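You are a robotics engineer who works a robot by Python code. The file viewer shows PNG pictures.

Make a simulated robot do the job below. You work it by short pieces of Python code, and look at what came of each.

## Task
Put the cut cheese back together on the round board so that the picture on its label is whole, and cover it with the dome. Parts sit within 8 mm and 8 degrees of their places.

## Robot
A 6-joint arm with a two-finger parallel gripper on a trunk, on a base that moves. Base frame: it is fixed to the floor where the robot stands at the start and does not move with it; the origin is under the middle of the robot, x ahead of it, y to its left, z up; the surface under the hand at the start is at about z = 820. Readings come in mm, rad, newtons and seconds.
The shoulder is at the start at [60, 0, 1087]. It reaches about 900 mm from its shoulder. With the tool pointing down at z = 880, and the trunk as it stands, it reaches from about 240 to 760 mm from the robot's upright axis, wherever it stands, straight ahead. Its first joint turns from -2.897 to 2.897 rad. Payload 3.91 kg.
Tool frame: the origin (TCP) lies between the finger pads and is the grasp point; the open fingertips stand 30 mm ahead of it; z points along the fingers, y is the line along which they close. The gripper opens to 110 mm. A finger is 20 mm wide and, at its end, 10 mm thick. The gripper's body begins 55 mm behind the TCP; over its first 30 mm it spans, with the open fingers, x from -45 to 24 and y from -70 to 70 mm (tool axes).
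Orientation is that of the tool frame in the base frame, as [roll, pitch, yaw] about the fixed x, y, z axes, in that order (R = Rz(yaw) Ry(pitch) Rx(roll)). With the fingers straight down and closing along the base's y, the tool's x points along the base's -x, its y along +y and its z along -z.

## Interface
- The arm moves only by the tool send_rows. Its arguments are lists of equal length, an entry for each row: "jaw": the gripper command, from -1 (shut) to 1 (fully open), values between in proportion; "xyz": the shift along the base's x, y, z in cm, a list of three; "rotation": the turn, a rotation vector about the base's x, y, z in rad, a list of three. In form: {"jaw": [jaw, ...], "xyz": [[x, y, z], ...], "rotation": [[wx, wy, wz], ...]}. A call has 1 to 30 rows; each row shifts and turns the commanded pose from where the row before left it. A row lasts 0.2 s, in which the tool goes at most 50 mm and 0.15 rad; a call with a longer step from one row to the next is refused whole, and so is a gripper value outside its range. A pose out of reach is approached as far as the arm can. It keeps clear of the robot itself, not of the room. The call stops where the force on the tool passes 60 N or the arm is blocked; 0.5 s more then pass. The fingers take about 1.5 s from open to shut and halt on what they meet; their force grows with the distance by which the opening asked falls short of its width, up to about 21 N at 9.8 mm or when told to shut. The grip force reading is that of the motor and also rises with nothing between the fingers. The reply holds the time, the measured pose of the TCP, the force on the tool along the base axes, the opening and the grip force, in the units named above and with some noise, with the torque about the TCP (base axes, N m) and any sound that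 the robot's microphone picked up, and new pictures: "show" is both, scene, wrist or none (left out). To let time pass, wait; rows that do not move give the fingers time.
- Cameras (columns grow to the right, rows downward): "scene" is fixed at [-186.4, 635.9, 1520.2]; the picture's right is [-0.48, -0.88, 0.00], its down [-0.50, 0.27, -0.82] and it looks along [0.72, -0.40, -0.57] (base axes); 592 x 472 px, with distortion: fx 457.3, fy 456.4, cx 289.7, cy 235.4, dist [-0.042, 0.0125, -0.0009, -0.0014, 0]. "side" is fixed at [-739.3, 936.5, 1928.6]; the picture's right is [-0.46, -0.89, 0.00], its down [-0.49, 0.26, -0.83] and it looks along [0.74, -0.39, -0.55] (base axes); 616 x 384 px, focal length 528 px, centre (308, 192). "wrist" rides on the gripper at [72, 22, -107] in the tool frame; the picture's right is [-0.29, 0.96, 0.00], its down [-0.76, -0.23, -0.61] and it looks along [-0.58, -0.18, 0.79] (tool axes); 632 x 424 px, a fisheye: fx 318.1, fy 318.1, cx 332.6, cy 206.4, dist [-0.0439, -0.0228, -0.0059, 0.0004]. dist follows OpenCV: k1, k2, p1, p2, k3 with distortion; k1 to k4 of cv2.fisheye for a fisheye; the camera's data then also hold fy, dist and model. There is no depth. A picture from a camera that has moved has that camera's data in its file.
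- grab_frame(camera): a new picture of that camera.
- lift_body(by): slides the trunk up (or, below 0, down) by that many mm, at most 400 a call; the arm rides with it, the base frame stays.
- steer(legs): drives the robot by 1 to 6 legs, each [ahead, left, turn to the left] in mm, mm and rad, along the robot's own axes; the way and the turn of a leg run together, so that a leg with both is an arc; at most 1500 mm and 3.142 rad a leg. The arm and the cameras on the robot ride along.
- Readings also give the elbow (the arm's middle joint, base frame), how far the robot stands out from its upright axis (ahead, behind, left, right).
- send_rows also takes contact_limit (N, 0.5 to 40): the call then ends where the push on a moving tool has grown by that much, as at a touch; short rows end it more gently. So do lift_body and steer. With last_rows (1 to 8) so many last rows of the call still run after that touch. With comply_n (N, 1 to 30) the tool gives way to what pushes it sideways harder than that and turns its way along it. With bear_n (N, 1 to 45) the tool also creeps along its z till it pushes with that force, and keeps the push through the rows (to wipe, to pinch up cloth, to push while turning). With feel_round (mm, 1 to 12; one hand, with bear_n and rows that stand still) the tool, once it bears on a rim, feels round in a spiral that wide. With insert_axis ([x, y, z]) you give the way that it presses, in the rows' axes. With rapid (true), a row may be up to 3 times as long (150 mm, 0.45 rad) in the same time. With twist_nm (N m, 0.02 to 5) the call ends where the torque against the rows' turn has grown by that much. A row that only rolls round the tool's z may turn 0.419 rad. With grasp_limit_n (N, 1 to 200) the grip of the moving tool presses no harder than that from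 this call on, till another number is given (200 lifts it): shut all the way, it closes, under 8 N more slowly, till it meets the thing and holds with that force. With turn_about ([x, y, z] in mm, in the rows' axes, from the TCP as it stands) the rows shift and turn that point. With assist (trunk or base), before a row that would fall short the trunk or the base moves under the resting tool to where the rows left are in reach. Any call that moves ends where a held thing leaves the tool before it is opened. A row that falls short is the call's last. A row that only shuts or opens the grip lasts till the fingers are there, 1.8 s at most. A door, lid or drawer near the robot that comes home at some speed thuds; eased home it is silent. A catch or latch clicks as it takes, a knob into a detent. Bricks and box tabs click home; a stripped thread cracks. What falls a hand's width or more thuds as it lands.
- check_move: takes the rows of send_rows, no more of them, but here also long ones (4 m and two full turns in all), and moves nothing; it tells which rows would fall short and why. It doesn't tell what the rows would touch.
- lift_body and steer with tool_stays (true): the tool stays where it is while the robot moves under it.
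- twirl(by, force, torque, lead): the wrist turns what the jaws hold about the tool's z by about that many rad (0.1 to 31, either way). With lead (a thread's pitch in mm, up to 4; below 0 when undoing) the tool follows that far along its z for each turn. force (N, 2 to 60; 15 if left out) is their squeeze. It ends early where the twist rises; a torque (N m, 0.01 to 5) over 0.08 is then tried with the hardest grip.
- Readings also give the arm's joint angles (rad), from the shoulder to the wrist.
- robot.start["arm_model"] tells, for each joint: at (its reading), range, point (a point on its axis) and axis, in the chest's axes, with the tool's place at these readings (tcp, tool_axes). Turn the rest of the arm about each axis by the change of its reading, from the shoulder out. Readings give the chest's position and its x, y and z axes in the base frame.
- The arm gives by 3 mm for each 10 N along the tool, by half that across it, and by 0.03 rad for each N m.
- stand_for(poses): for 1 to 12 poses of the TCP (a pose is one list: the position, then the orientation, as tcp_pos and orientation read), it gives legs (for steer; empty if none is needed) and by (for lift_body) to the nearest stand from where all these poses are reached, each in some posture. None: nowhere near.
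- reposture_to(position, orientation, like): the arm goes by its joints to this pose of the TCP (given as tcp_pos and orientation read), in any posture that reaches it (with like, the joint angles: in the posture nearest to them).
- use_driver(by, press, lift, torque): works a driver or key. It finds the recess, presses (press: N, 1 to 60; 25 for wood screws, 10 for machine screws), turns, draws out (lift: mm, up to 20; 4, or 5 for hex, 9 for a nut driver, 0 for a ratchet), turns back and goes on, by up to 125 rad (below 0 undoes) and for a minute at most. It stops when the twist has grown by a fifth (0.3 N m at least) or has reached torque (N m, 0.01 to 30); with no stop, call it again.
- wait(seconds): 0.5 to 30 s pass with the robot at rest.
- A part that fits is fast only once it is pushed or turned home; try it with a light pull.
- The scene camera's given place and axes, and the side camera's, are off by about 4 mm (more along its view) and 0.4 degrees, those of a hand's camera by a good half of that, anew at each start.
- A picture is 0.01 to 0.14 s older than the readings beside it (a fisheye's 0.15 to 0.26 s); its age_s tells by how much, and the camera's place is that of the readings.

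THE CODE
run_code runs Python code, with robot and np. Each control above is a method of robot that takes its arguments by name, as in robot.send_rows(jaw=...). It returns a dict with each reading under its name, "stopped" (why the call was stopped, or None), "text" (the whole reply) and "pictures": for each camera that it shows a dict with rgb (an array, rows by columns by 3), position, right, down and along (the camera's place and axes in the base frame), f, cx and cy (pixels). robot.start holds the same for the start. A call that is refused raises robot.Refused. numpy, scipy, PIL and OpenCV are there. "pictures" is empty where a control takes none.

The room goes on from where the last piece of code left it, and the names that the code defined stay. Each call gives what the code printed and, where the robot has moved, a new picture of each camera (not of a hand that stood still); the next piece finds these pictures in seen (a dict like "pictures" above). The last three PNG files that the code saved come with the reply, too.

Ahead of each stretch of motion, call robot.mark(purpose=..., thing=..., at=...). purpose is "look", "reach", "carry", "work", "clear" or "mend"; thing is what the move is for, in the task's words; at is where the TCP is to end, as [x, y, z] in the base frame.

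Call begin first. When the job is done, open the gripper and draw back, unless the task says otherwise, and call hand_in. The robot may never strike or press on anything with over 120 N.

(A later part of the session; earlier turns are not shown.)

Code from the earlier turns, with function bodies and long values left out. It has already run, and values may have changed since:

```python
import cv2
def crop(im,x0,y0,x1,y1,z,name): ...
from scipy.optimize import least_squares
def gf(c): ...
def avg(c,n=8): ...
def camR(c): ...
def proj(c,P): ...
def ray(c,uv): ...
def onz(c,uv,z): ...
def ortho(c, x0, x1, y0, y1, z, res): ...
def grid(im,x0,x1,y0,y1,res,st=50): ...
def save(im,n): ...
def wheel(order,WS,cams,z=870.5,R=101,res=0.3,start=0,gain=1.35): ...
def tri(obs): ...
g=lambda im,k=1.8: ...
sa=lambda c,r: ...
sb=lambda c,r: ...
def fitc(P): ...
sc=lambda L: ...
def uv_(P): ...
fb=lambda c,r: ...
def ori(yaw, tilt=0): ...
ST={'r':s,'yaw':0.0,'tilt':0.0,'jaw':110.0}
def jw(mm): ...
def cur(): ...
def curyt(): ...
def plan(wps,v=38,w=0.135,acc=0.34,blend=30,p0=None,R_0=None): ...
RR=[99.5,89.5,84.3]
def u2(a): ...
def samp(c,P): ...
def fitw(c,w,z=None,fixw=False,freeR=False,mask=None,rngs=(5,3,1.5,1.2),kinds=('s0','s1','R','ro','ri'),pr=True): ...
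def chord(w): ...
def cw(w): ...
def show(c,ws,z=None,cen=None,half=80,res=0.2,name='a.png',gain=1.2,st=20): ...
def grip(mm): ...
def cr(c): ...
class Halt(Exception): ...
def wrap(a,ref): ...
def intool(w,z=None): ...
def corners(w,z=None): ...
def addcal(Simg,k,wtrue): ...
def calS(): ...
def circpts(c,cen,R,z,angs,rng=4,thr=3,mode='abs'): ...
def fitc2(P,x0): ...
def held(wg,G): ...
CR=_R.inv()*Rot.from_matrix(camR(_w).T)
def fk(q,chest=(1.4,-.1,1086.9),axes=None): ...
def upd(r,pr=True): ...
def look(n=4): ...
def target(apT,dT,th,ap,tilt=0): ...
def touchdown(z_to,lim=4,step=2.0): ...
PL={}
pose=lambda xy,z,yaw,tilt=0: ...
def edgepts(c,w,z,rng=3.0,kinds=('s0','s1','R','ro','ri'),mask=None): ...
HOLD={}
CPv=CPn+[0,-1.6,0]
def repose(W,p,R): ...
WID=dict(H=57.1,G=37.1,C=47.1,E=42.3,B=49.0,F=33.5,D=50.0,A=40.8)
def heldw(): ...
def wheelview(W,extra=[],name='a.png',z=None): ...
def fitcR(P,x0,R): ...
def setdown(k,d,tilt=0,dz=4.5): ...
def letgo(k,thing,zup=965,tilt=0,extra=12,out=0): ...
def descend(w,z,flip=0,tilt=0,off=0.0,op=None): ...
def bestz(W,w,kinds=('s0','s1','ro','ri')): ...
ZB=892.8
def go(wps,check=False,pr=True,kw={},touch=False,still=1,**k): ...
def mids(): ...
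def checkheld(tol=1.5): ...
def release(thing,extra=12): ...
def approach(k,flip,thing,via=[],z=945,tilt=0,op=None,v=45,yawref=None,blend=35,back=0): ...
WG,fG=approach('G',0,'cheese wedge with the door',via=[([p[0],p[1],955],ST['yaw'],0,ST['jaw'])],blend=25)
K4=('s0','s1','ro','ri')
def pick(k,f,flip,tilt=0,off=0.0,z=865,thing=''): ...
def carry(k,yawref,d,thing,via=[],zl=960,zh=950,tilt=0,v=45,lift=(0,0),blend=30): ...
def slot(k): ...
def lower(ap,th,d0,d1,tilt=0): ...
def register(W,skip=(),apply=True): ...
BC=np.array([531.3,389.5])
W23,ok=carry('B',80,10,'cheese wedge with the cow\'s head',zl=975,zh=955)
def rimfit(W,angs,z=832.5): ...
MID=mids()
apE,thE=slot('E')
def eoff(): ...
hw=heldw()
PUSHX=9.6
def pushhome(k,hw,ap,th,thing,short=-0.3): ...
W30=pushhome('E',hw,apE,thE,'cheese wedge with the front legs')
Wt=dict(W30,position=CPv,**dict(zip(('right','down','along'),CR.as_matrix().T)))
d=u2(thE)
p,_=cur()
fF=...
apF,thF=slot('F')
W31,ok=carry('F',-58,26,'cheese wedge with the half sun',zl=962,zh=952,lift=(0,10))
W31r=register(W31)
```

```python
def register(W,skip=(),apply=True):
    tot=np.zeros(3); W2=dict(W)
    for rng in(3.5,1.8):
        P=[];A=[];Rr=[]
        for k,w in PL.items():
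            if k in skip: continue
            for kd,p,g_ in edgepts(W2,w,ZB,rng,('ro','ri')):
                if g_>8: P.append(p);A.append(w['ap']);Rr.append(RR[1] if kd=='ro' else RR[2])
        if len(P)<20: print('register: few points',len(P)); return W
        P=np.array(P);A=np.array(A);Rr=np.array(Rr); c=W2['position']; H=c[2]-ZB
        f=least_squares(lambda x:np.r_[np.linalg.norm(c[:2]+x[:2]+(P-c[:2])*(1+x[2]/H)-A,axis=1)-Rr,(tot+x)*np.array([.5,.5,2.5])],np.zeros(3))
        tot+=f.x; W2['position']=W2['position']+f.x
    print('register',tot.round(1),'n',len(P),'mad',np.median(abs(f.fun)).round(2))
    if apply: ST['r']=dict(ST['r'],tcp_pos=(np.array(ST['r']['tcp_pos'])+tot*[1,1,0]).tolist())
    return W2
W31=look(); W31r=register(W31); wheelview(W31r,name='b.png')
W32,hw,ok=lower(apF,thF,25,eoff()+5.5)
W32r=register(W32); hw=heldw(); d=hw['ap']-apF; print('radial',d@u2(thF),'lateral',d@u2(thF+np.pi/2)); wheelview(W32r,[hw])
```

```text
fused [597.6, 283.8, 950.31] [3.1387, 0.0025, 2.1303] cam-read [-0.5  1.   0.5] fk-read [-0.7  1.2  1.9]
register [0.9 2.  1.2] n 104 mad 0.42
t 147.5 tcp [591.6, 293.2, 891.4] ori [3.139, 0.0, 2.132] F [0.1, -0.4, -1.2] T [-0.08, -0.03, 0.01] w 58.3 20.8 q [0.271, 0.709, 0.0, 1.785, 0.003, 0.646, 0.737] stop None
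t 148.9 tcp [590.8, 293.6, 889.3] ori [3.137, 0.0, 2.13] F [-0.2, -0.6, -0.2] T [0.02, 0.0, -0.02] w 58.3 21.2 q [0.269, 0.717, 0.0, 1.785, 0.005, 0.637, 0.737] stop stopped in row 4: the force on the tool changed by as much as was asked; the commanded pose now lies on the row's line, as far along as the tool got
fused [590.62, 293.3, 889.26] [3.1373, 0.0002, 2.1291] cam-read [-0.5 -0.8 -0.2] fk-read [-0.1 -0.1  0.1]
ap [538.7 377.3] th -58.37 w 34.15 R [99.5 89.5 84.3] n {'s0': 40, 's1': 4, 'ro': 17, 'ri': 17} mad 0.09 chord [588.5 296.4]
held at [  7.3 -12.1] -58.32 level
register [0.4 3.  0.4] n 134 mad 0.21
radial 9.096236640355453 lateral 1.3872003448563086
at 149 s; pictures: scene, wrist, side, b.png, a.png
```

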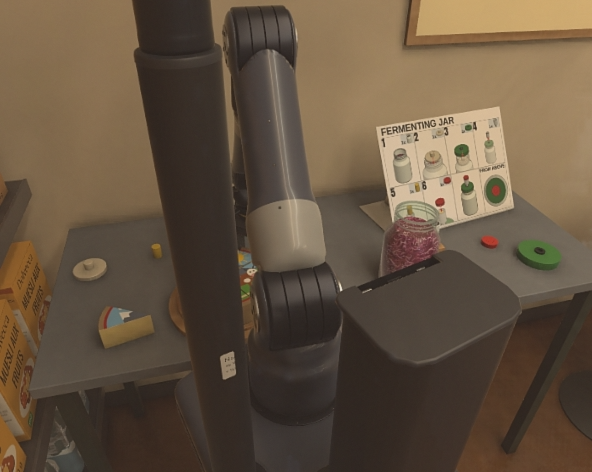

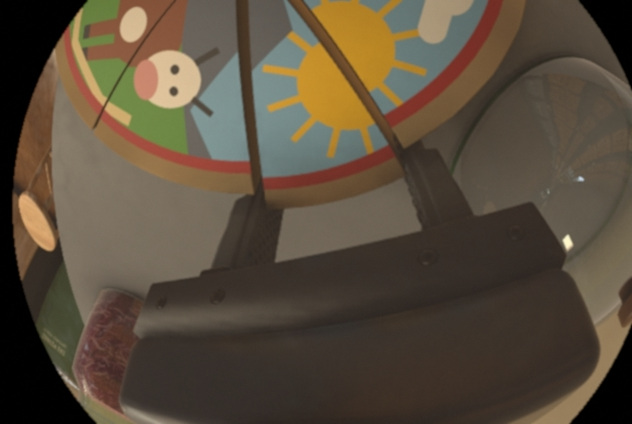

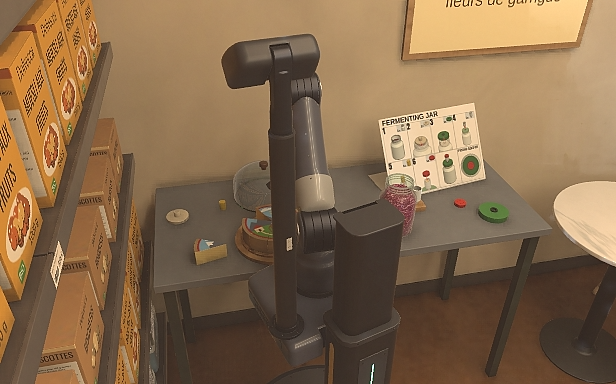

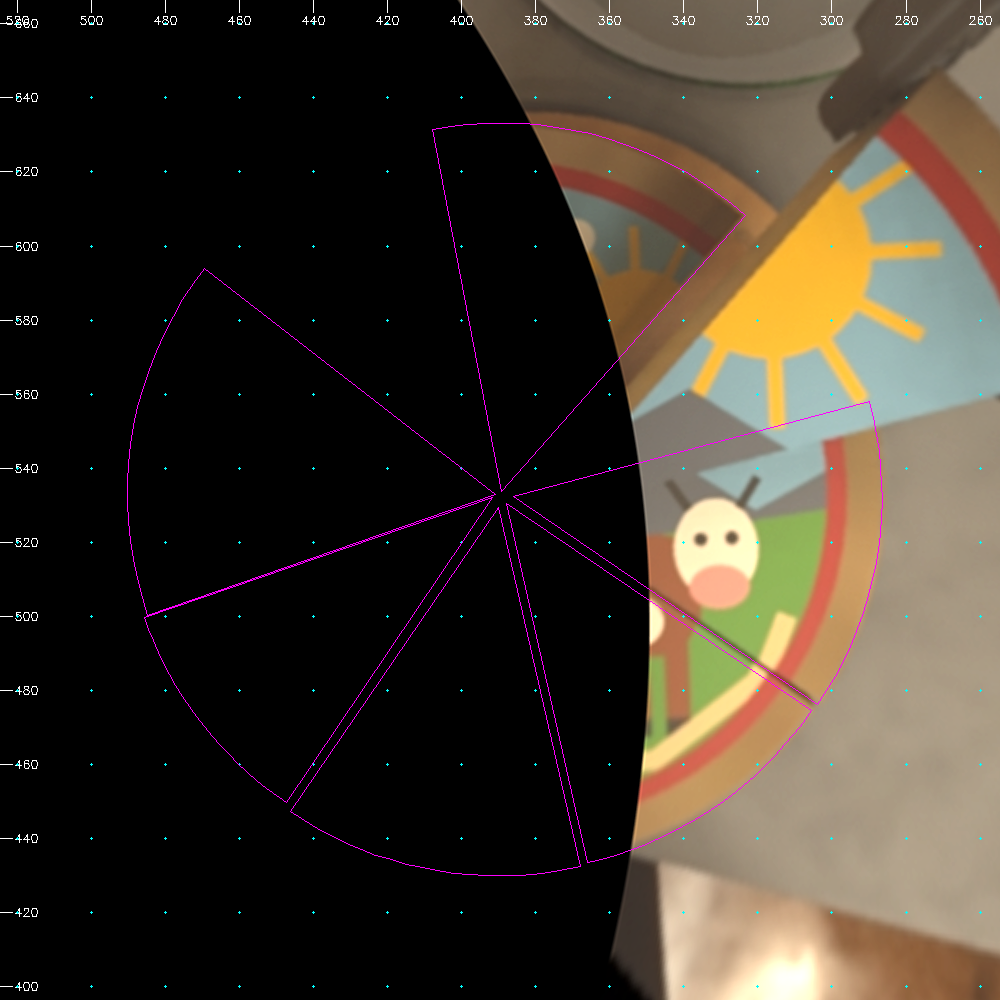

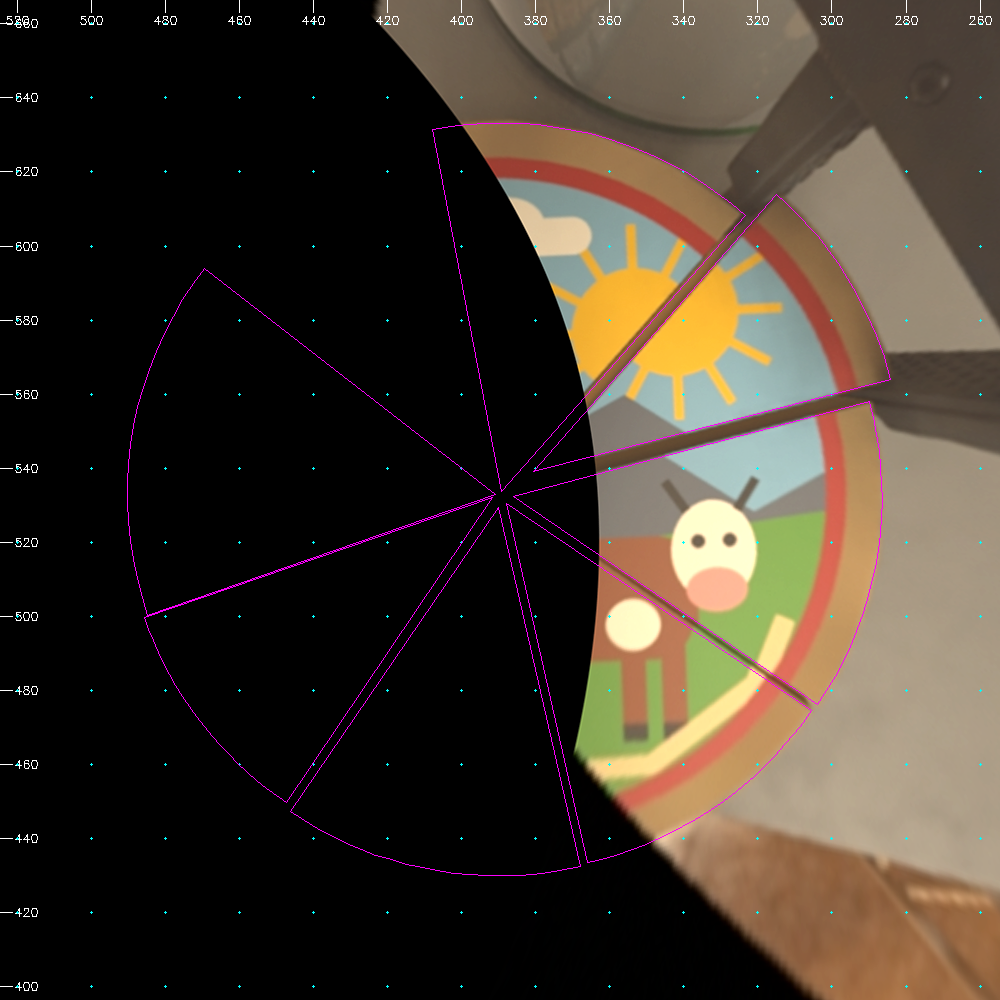

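```python
W33=pushhome('F',hw,apF,thF,'cheese wedge with the half sun')
```

```text
t 149.5 tcp [590.7, 293.4, 889.3] ori [3.139, -0.002, 2.13] F [-0.4, -0.8, 0.4] T [0.0, 0.01, 0.01] w 65.8 0.0 q [0.269, 0.717, 0.0, 1.784, 0.003, 0.639, 0.737] stop None
t 151.1 tcp [598.9, 283.5, 889.3] ori [-3.134, 0.002, 2.129] F [-0.6, -0.4, 0.0] T [0.04, -0.02, 0.0] w 38.0 0.1 q [0.283, 0.73, 0.0, 1.751, -0.01, 0.663, 0.735] stop None
fused [598.01, 283.38, 889.82] [-3.135, 0.0028, 2.1286] cam-read [-1.5 -0.6  0.9] fk-read [-1.8  0.4  1. ]
register [-0.1  2.7  0.5] n 114 mad 0.24
ap [539.4 379.7] th -58.27 w 34.25 R [99.5 89.5 84.3] n {'s0': 34, 's1': 3, 'ro': 17, 'ri': 17} mad 0.11 chord [589.4 298.8]
in tool: apex [ 1.104e+02 -1.000e-01 -3.300e+00] chord [15.3 -0.5 -3. ] dir [-1.    -0.004  0.003]
t 152.5 tcp [590.1, 293.0, 889.9] ori [3.141, -0.003, 2.119] F [-0.2, 0.0, 0.9] T [0.02, -0.02, -0.05] w 38.0 0.4 q [0.269, 0.714, 0.0, 1.785, 0.003, 0.642, 0.747] stop None
fused [590.16, 292.52, 889.81] [3.1411, -0.0017, 2.1198] cam-read [ 0.1 -1.7 -0.7] fk-read [0.1 0.4 0.7]
register [-0.1  3.3  0.6] n 135 mad 0.22
ap [533.7 385.8] th -57.55 w 34.25 R [99.5 89.5 84.3] n {'s0': 37, 's1': 4, 'ro': 17, 'ri': 17} mad 0.28 chord [584.7 305.6]
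in tool: apex [106.2  -1.1  -2.8] chord [11.1  0.5 -3. ] dir [-1.     0.017 -0.002]
xr 107.2 off target [ 0.6 -1.6] radial 1.7
at 153 s; pictures: scene, wrist, side, a.png
```

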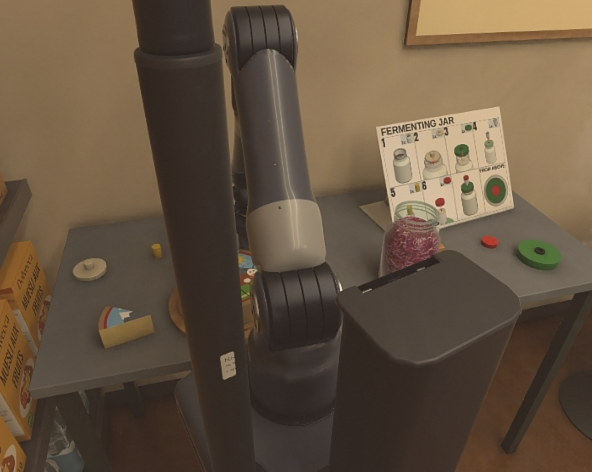

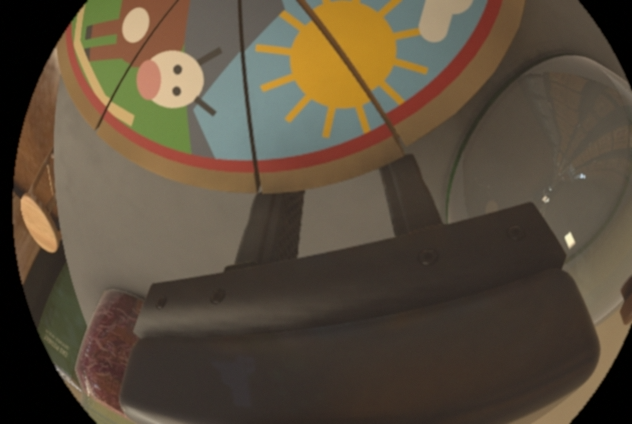

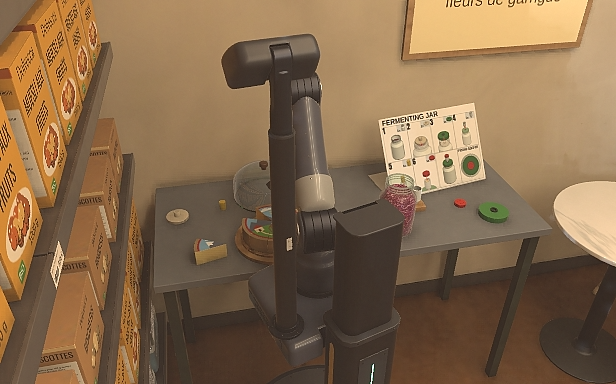

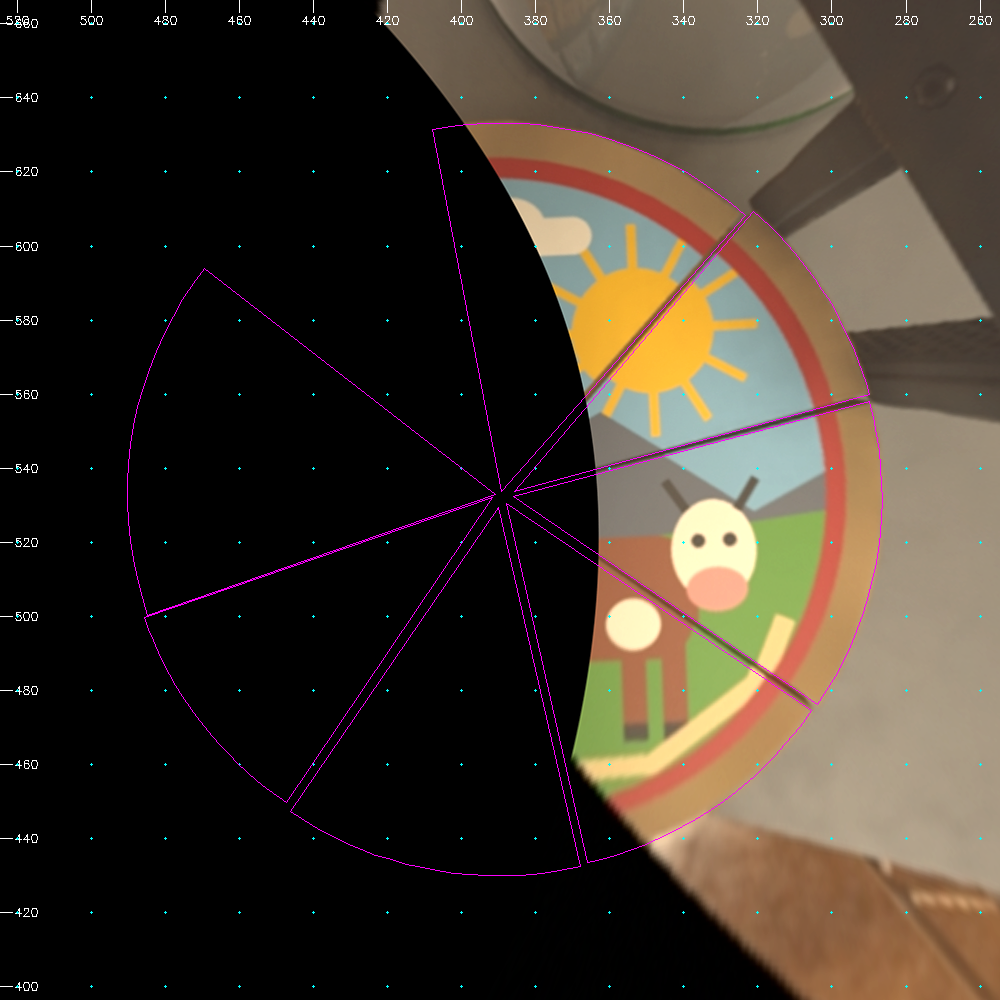

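```python
d=u2(thF); p,_=cur()
robot.mark(purpose='clear',thing='cheese wedge with the half sun',at=[*(p[:2]+7*d),955])
WA,fA=approach('A',0,'cheese wedge with the snow peak',via=[([*(p[:2]+5*d),p[2]+4],ST['yaw'],0,ST['jaw']),([*(p[:2]+7*d),960],ST['yaw'],0,ST['jaw'])],blend=22,z=945,op=88,yawref=67)
```

```text
21 rows every row is in reach
t 158.0 tcp [554.1, 641.4, 943.0] ori [3.14, -0.003, -1.974] F [1.5, 0.0, -0.6] T [0.01, 0.0, 0.0] w 87.8 0.0 q [-0.621, 0.637, 0.0, 1.674, 0.0, 0.836, -0.548] stop None
fused [553.44, 641.72, 943.23] [3.1406, -0.003, -1.976] cam-read [-0.9 -0.1  0.7] fk-read [-1.6  1.6  0. ]
ap [519.9 556.5] th -11093.19 w 40.98 R [99.5 89.5 84.3] n {'s0': 44, 's1': 38, 'R': 21, 'ro': 21, 'ri': 21} mad 0.11 chord [556.6 642.2]
in tool: apex [91.3 -2.8 72.7] chord [-1.9 -2.7 72.4] dir [-1.     0.001 -0.003]
chord width 69.65138659264073
at 158 s; pictures: scene, wrist, side, a.png
```

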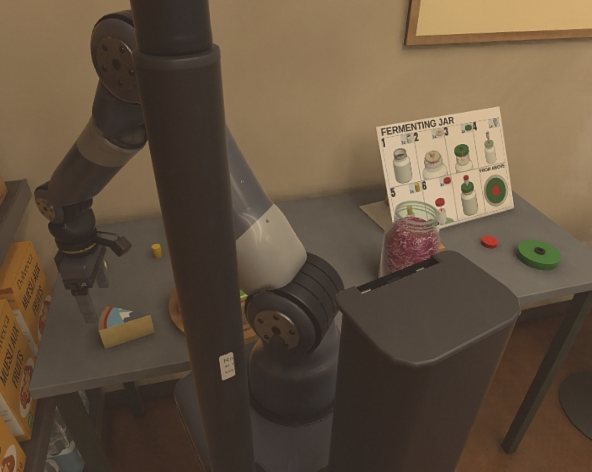

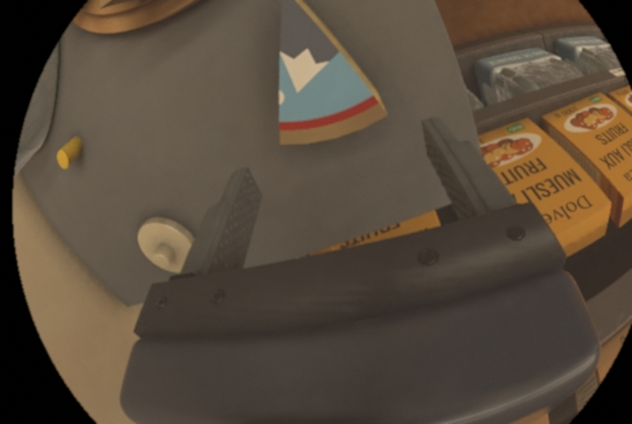

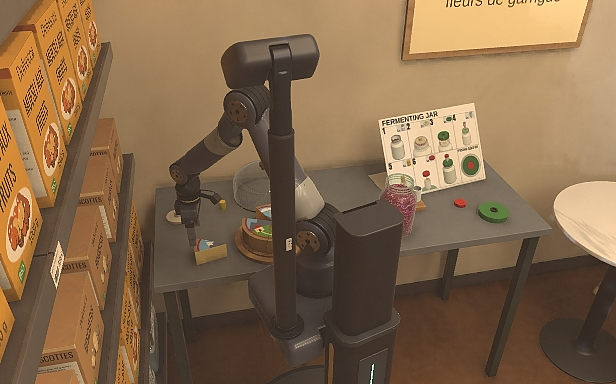

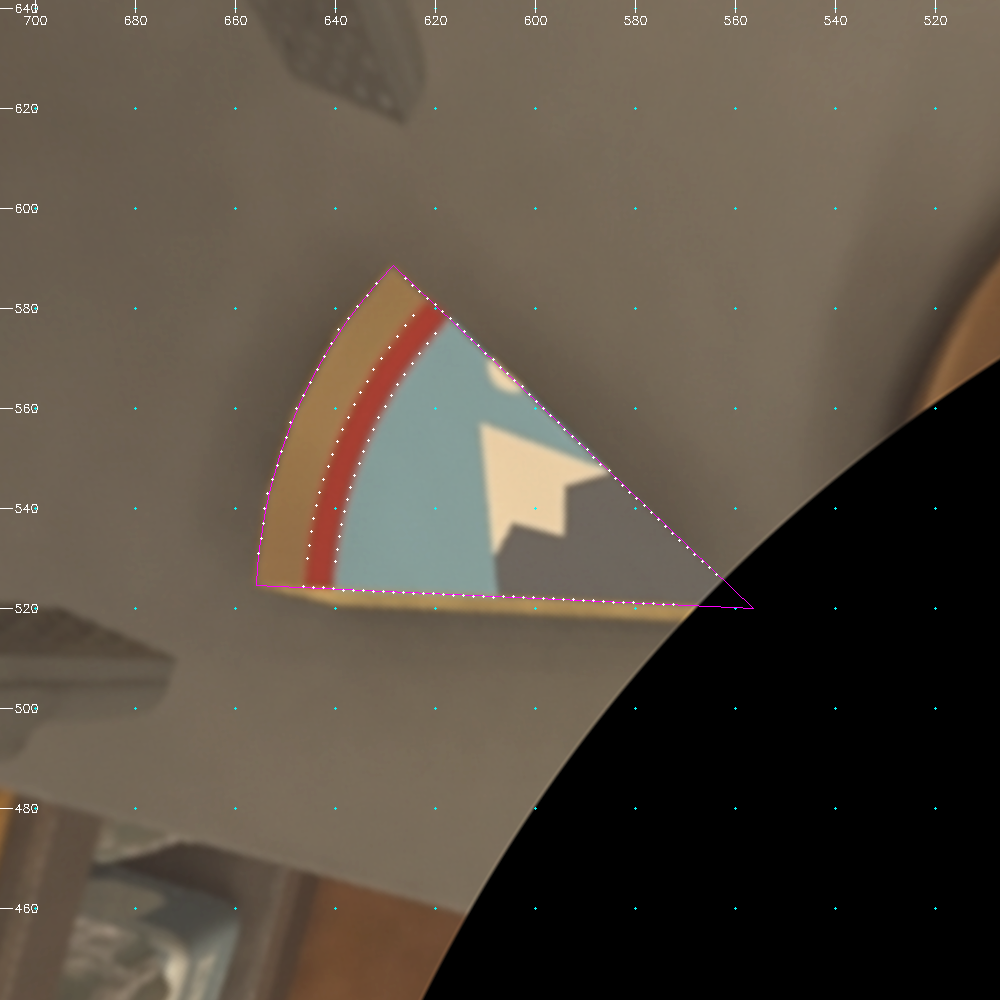

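```python
fA['th']=fA['th']%(2*np.pi)
pick('A',fA,0,off=2.5)
WID['A']=float(np.degrees(2*np.arcsin(HOLD['gw']/2/RR[0])))
apA,thA=slot('A'); MID['A']=np.degrees(thA)
W34,ok=carry('A',31,26,'cheese wedge with the snow peak',zl=968,zh=952)
W34r=register(W34); wheelview(W34r)
```

```text
t 161.5 tcp [558.4, 645.0, 865.2] ori [3.138, 0.001, -1.977] F [-0.2, 0.4, -0.3] T [0.02, -0.03, -0.02] w 87.8 0.1 q [-0.62, 0.82, 0.0, 1.674, 0.005, 0.646, -0.552] stop None
fused [557.99, 645.34, 865.64] [3.1399, 0.0023, -1.9772] cam-read [-0.4  0.1  1.2] fk-read [-1.3  1.4  0.2]
ap [519.5 557.2] th 66.82 w 40.97 R [99.5 89.5 84.3] n {'s0': 41, 's1': 34, 'ro': 21, 'ri': 21} mad 0.29 chord [556.2 642.9]
in tool: apex [96.2  0.5 -5.4] chord [ 2.9  0.7 -5.2] dir [-1.     0.002  0.002]
t 162.6 tcp [558.0, 646.7, 864.9] ori [3.138, 0.0, -1.977] F [0.3, -1.4, 3.0] T [0.02, -0.01, 0.04] w 69.9 21.2 q [-0.62, 0.82, 0.0, 1.672, 0.003, 0.649, -0.55] stop None
fused [557.74, 645.99, 865.53] [3.1395, 0.0012, -1.9773] cam-read [-0.4 -1.9  1.2] fk-read [-0.6 -0.4  1.1]
ap [519.4 558.8] th 66.35 w 40.97 R [99.5 89.5 84.3] n {'s0': 41, 's1': 34, 'ro': 21, 'ri': 21} mad 0.19 chord [556.8 644.1]
in tool: apex [95.3  0.8 -5.4] chord [ 2.1  0.2 -5.3] dir [-1.    -0.006  0.001]
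grip 69.9 chord 69.7 w from grip 41.13
slot A angle 41.4 mouth 72.0 chord 69.9 apex [2.  0.4] th 31.5
10 rows every row is in reach
t 165.7 tcp [636.8, 453.9, 950.6] ori [-3.139, 0.01, -2.585] F [-1.6, 0.3, -2.8] T [0.01, -0.04, 0.02] w 69.9 21.2 q [-0.129, 0.634, 0.0, 1.649, 0.003, 0.85, -0.433] stop None
fused [636.3, 453.42, 950.64] [-3.1396, 0.0097, -2.5867] cam-read [-0.7 -1.5  0.4] fk-read [-1.2  0.  -0.4]
ap [555.1 404.1] th 31.26 w 41.02 R [99.5 89.5 84.3] n {'s0': 41, 's1': 34, 'ro': 21, 'ri': 21} mad 0.11 chord [634.7 452.4]
held at [23.6 14.3] 31.43 level
register [-0.2 -1.4 -0.2] n 106 mad 0.21
at 166 s; pictures: scene, wrist, side, b.png, a.png
```

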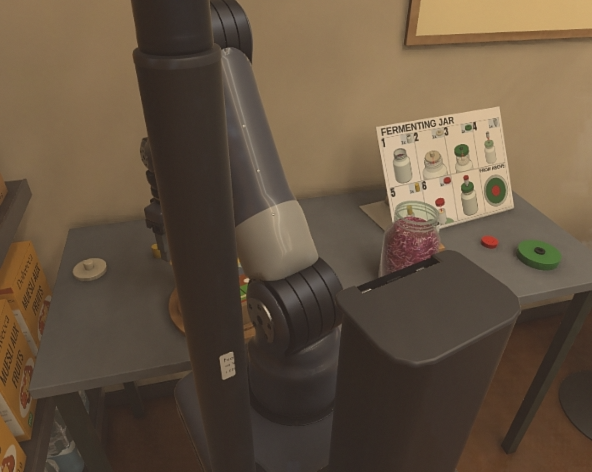

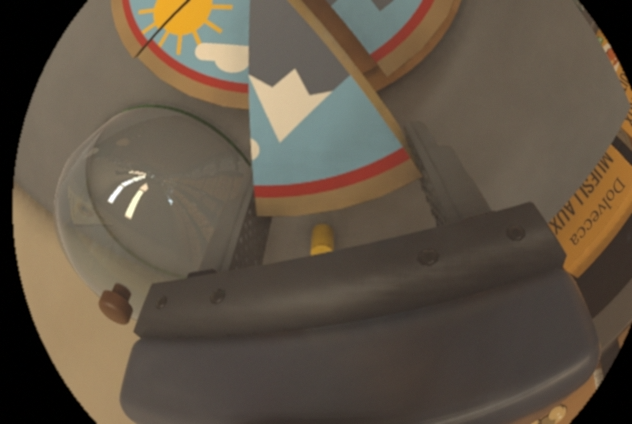

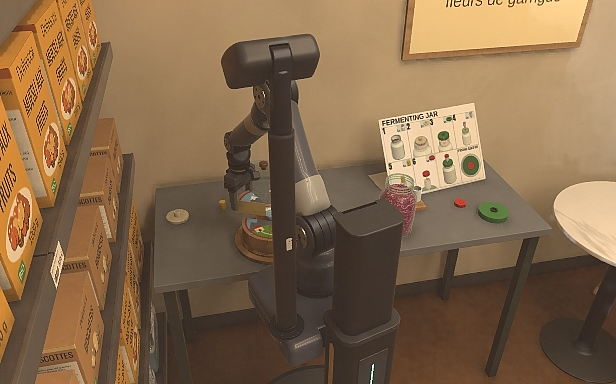

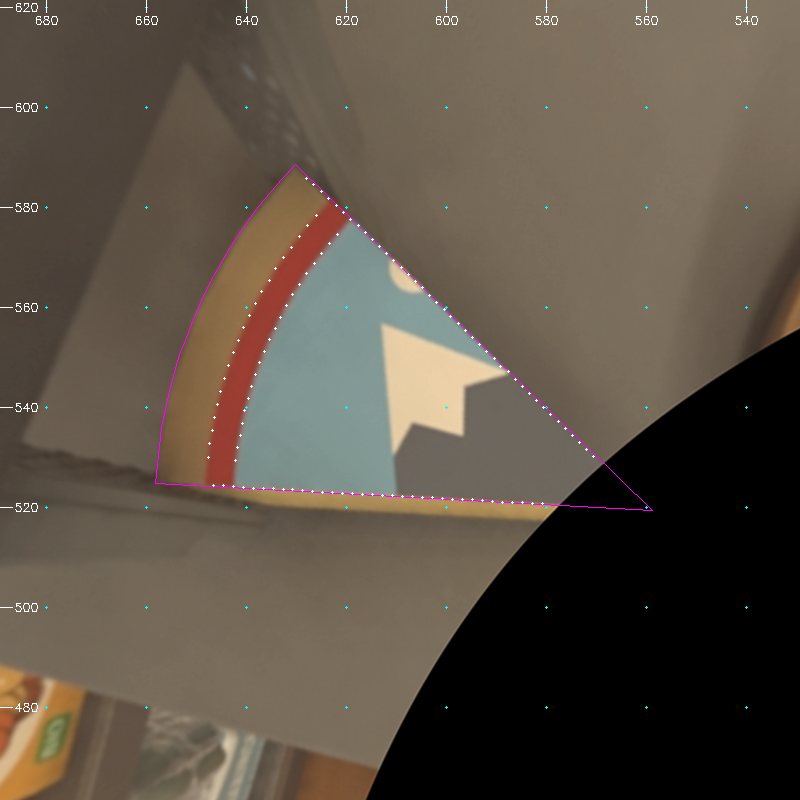

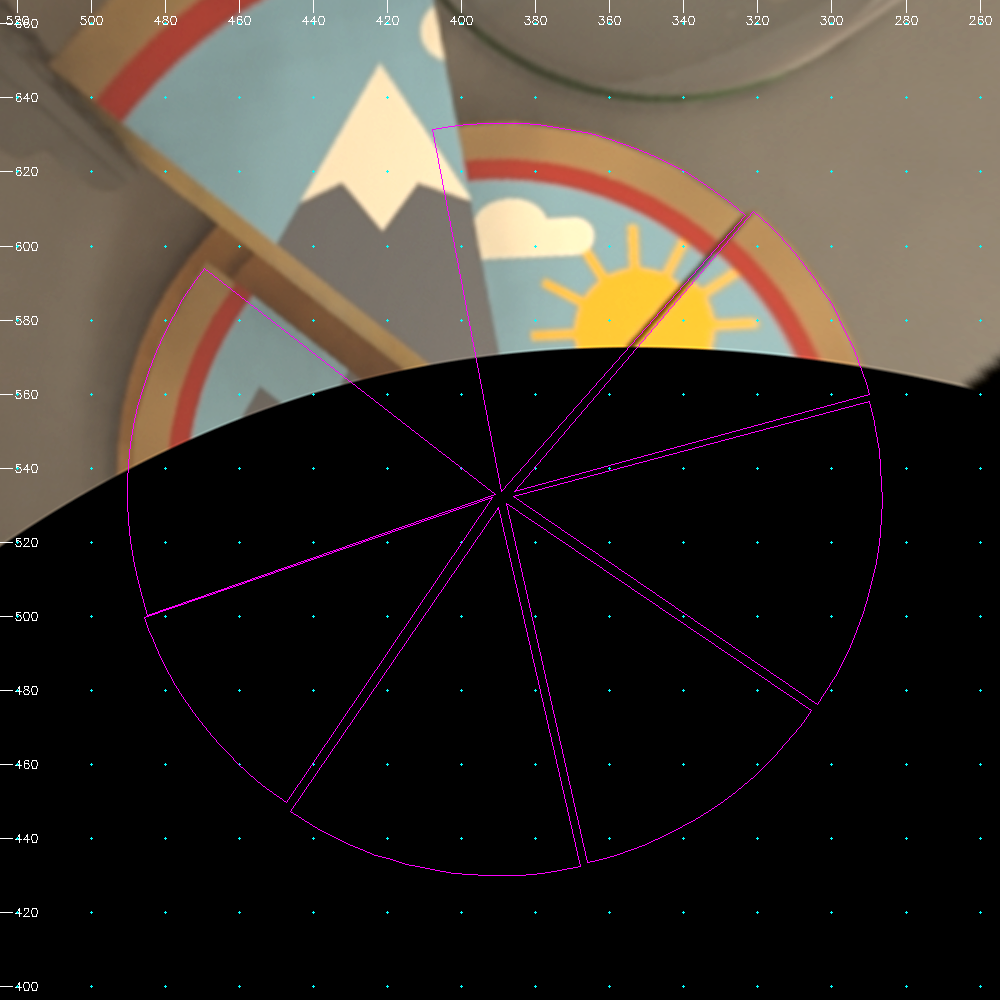

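```python
apA=apA-0.4*u2(thA+np.pi/2)
W35,hw,ok=lower(apA,thA,25,eoff()+6)
W35r=register(W35); hw=heldw(); d=hw['ap']-apA; print('radial',d@u2(thA),'lateral',d@u2(thA+np.pi/2)); wheelview(W35r,[hw])
```

```text
t 167.8 tcp [626.8, 447.3, 893.8] ori [3.138, -0.002, -2.585] F [0.2, -0.2, -2.9] T [0.04, -0.04, -0.01] w 69.9 20.5 q [-0.119, 0.745, 0.0, 1.693, 0.002, 0.705, -0.443] stop None
t 169.4 tcp [627.1, 446.3, 888.2] ori [3.138, -0.002, -2.585] F [1.0, -0.2, -0.7] T [0.04, -0.07, 0.02] w 69.9 20.8 q [-0.117, 0.757, 0.0, 1.698, 0.002, 0.689, -0.443] stop stopped in row 6: the force on the tool changed by as much as was asked; the commanded pose now lies on the row's line, as far along as the tool got
fused [626.59, 445.89, 888.09] [3.1389, -0.0014, -2.5854] cam-read [-0.7 -2.   0. ] fk-read [-1.2  1.1 -0.5]
ap [544.8 396.4] th 31.26 w 40.68 R [99.5 89.5 84.3] n {'s0': 41, 's1': 5, 'ro': 21, 'ri': 21} mad 0.11 chord [624.5 444.8]
held at [14.   6.7] 31.51 level
register [ 0.1  0.3 -0.2] n 127 mad 0.2
radial 13.739658493128626 lateral -0.2423978858168608
at 169 s; pictures: scene, wrist, side, a.png
```

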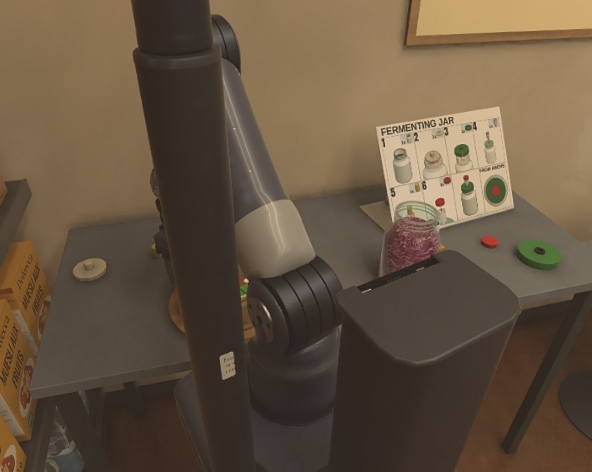

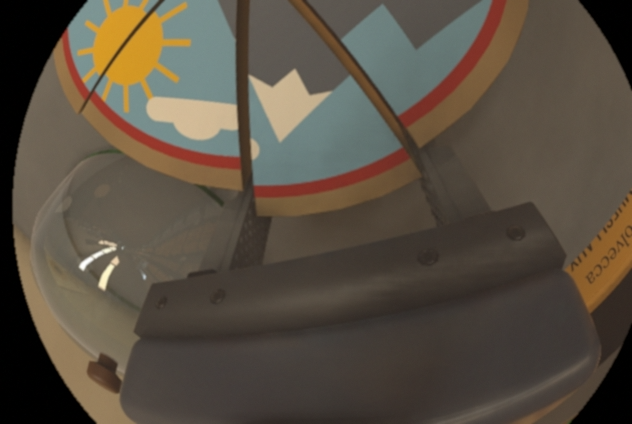

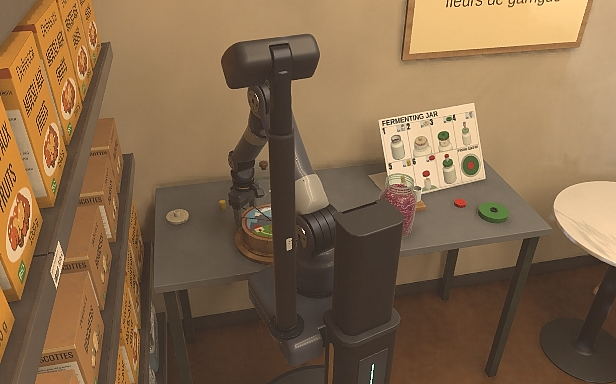

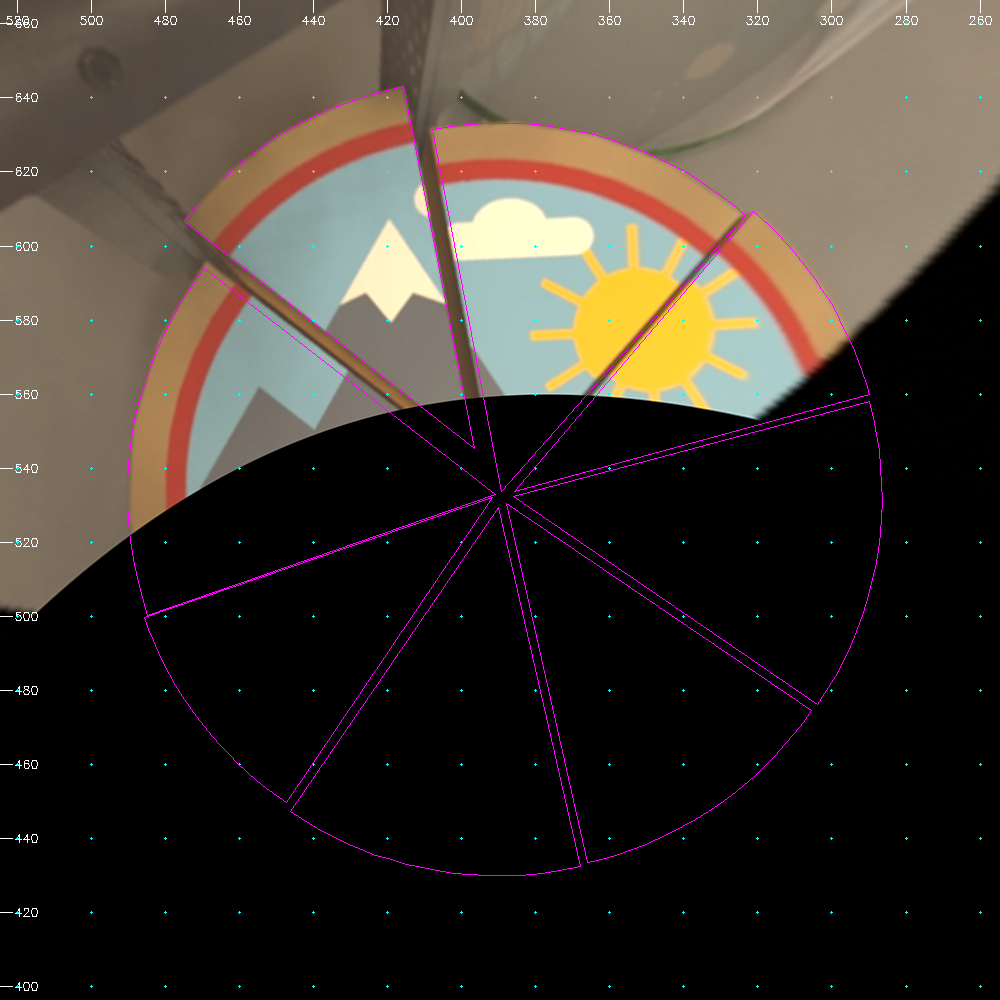

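```python
PUSHX=8.9
W36=pushhome('A',hw,apA,thA,'cheese wedge with the snow peak')
```

```text
t 170.1 tcp [626.7, 446.0, 888.0] ori [3.138, -0.003, -2.585] F [0.5, -0.1, 0.4] T [-0.03, 0.0, 0.0] w 77.5 0.0 q [-0.117, 0.757, 0.0, 1.698, 0.0, 0.689, -0.443] stop None
t 171.9 tcp [639.2, 453.9, 887.5] ori [3.139, -0.006, -2.593] F [-0.3, 0.8, -0.2] T [-0.03, -0.01, -0.01] w 49.8 0.0 q [-0.131, 0.778, 0.0, 1.651, -0.002, 0.717, -0.419] stop None
fused [638.84, 453.5, 887.6] [3.1393, -0.0059, -2.5933] cam-read [-0.1 -1.5  0. ] fk-read [-1.4  0.4  0.4]
register [-0.4 -0.7 -0.2] n 103 mad 0.21
ap [545.3 396.4] th 31.36 w 40.97 R [99.5 89.5 84.3] n {'s0': 35, 's1': 11, 'ro': 21, 'ri': 21} mad 0.19 chord [624.9 444.9]
in tool: apex [109.    0.5  -4.6] chord [15.8  0.4 -5.1] dir [-1.    -0.001 -0.006]
t 173.5 tcp [623.5, 444.2, 887.5] ori [-3.136, 0.001, -2.595] F [2.6, -0.4, -0.7] T [-0.02, -0.06, 0.07] w 49.9 0.5 q [-0.119, 0.75, 0.0, 1.714, -0.009, 0.674, -0.426] stop None
fused [623.56, 444.56, 887.43] [-3.1352, 0.0011, -2.5947] cam-read [ 0.7 -0.4 -0.2] fk-read [-0.8  2.2  0.1]
register [ 0.1  0.6 -0. ] n 132 mad 0.19
ap [533.7 390. ] th 32.16 w 40.98 R [99.5 89.5 84.3] n {'s0': 12, 's1': 0, 'ro': 21, 'ri': 21} mad 0.29 chord [612.6 439.6]
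in tool: apex [105.5  -0.5  -5.5] chord [12.3  0.9 -5.4] dir [-1.     0.014  0.001]
xr 105.2 off target [0.2 0.4] radial 0.4
at 174 s; pictures: scene, wrist, side, a.png
```

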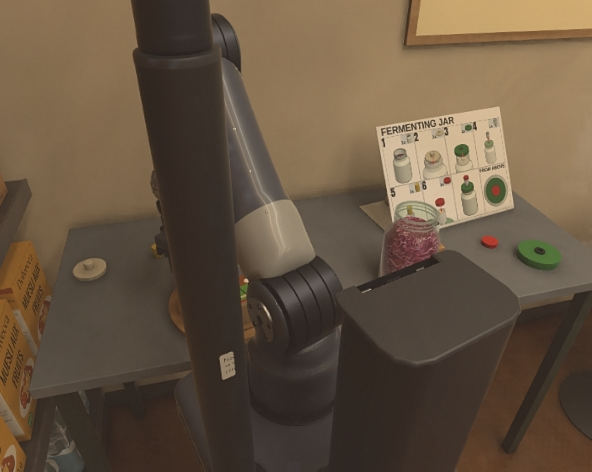

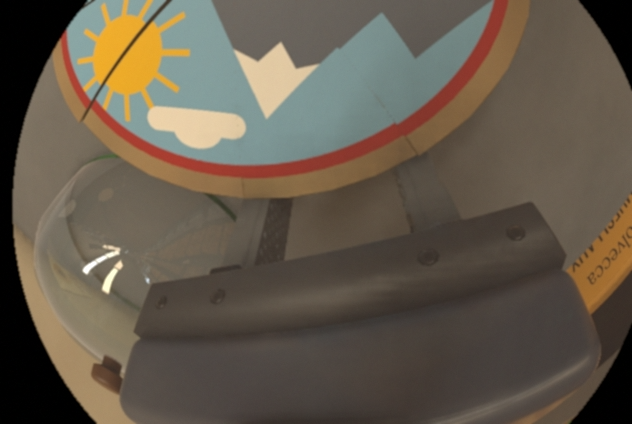

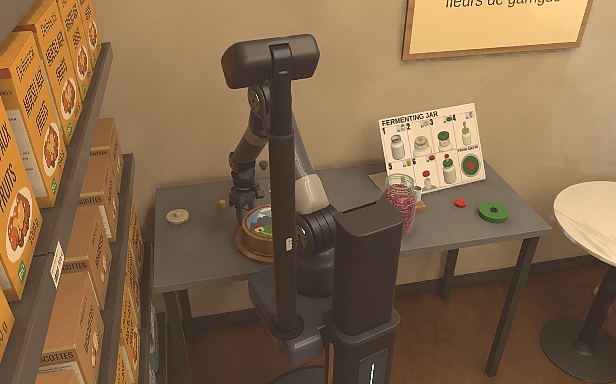

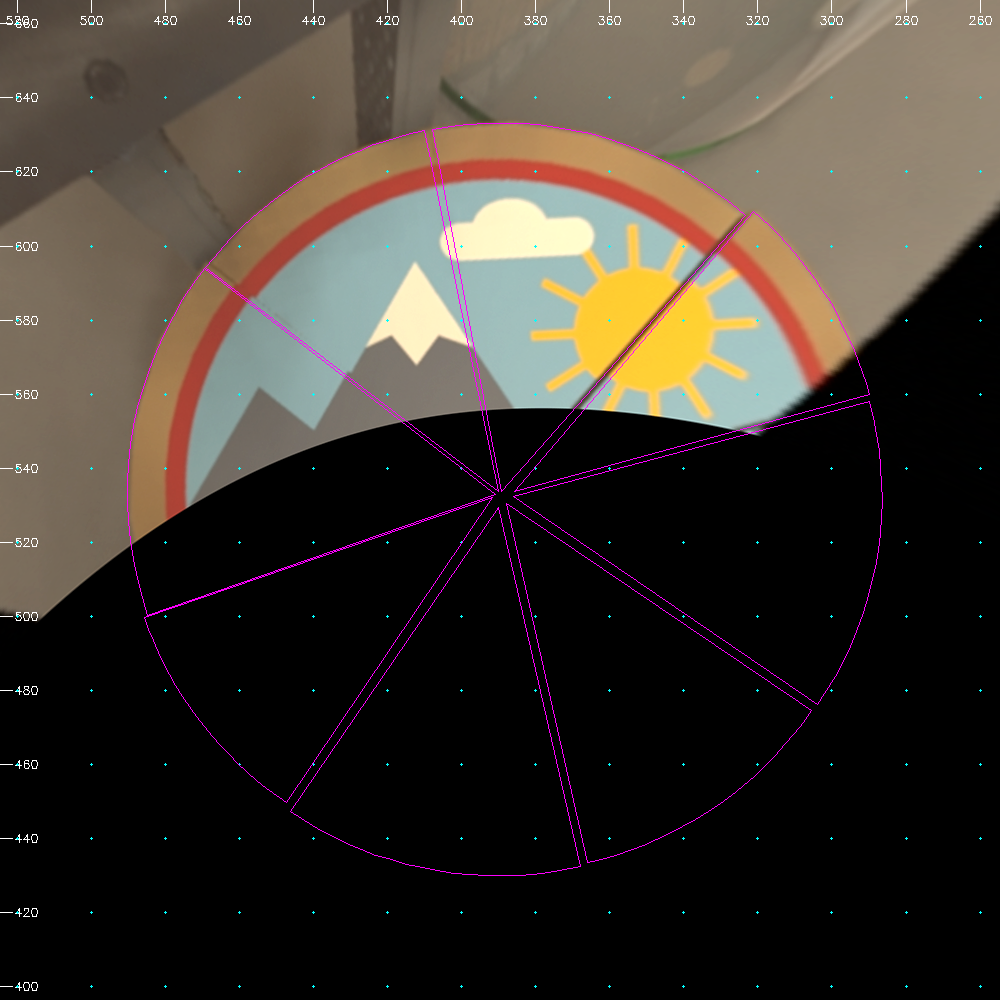

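```python
def blob(W,uv,r=30):
    im=W['rgb'].astype(int); m=((im[...,0]>im[...,1]*1.25)&(im[...,0]<125)&(im[...,0]>im[...,2]*1.6)); Y,X=np.nonzero(m); k=np.hypot(X-uv[0],Y-uv[1])<r
    return X[k].mean(),Y[k].mean(),k.sum()
print('head centre',tri([(W31,(604,231)),(W34,(115,307)),(W23,(92,313)),(WG,(63,313))]))
tiles=[]
for W,uv in[(W31,(600,228)),(W34,(115,303)),(W23,(92,310)),(W36,(108,375))]:
    x0=min(uv[0]-32,632-64); t=cv2.resize(g(W['rgb'],1.5)[uv[1]-32:uv[1]+32,x0:x0+64],None,fx=6,fy=6,interpolation=cv2.INTER_CUBIC)
    for z,r_,col in[(959,15,(0,255,255)),(946,15,(255,0,255)),(932,8,(255,255,0))]:
        A=np.linspace(0,2*np.pi,40); P=np.c_[781.5+r_*np.cos(A),310+r_*np.sin(A),np.full(40,z)]
        cv2.polylines(t,[((proj(W,P)-[x0,uv[1]-32]+.5)*6).astype(np.int32)],True,col,1)
    tiles.append(t)
save(np.hstack(tiles),'a.png')
save(np.hstack([show(W,[],z=820.5,cen=[781,310],half=140,res=.4,name=None,gain=1.5)[:700,:700] for W in(W31,W34)]),'b.png')
tiles=[]
for yaw,z in[(90,1030),(105,1030)]:
    Wv=repose(W36,np.array([781,310,z]),ori(yaw)); t=W36['rgb'].copy(); A=np.linspace(0,2*np.pi,60)
    for c0,r_,zz in[(BC,102,ZB),([781,310],116,820),([781,310],15,959)]:
        cv2.polylines(t,[proj(Wv,np.c_[c0[0]+r_*np.cos(A),c0[1]+r_*np.sin(A),np.full(60,zz)]).astype(np.int32)],True,(0,255,255),1)
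    tiles.append(t)
save(np.hstack(tiles),'c.png')
```

```text
head centre (array([783.4, 308.9, 953.6]), [array([ 4.1, -1.4]), array([-2.6, -1.7]), array([-0.3, -1. ]), array([ 0.4, -0.7])])
at 174 s; pictures: a.png, b.png, c.png
```

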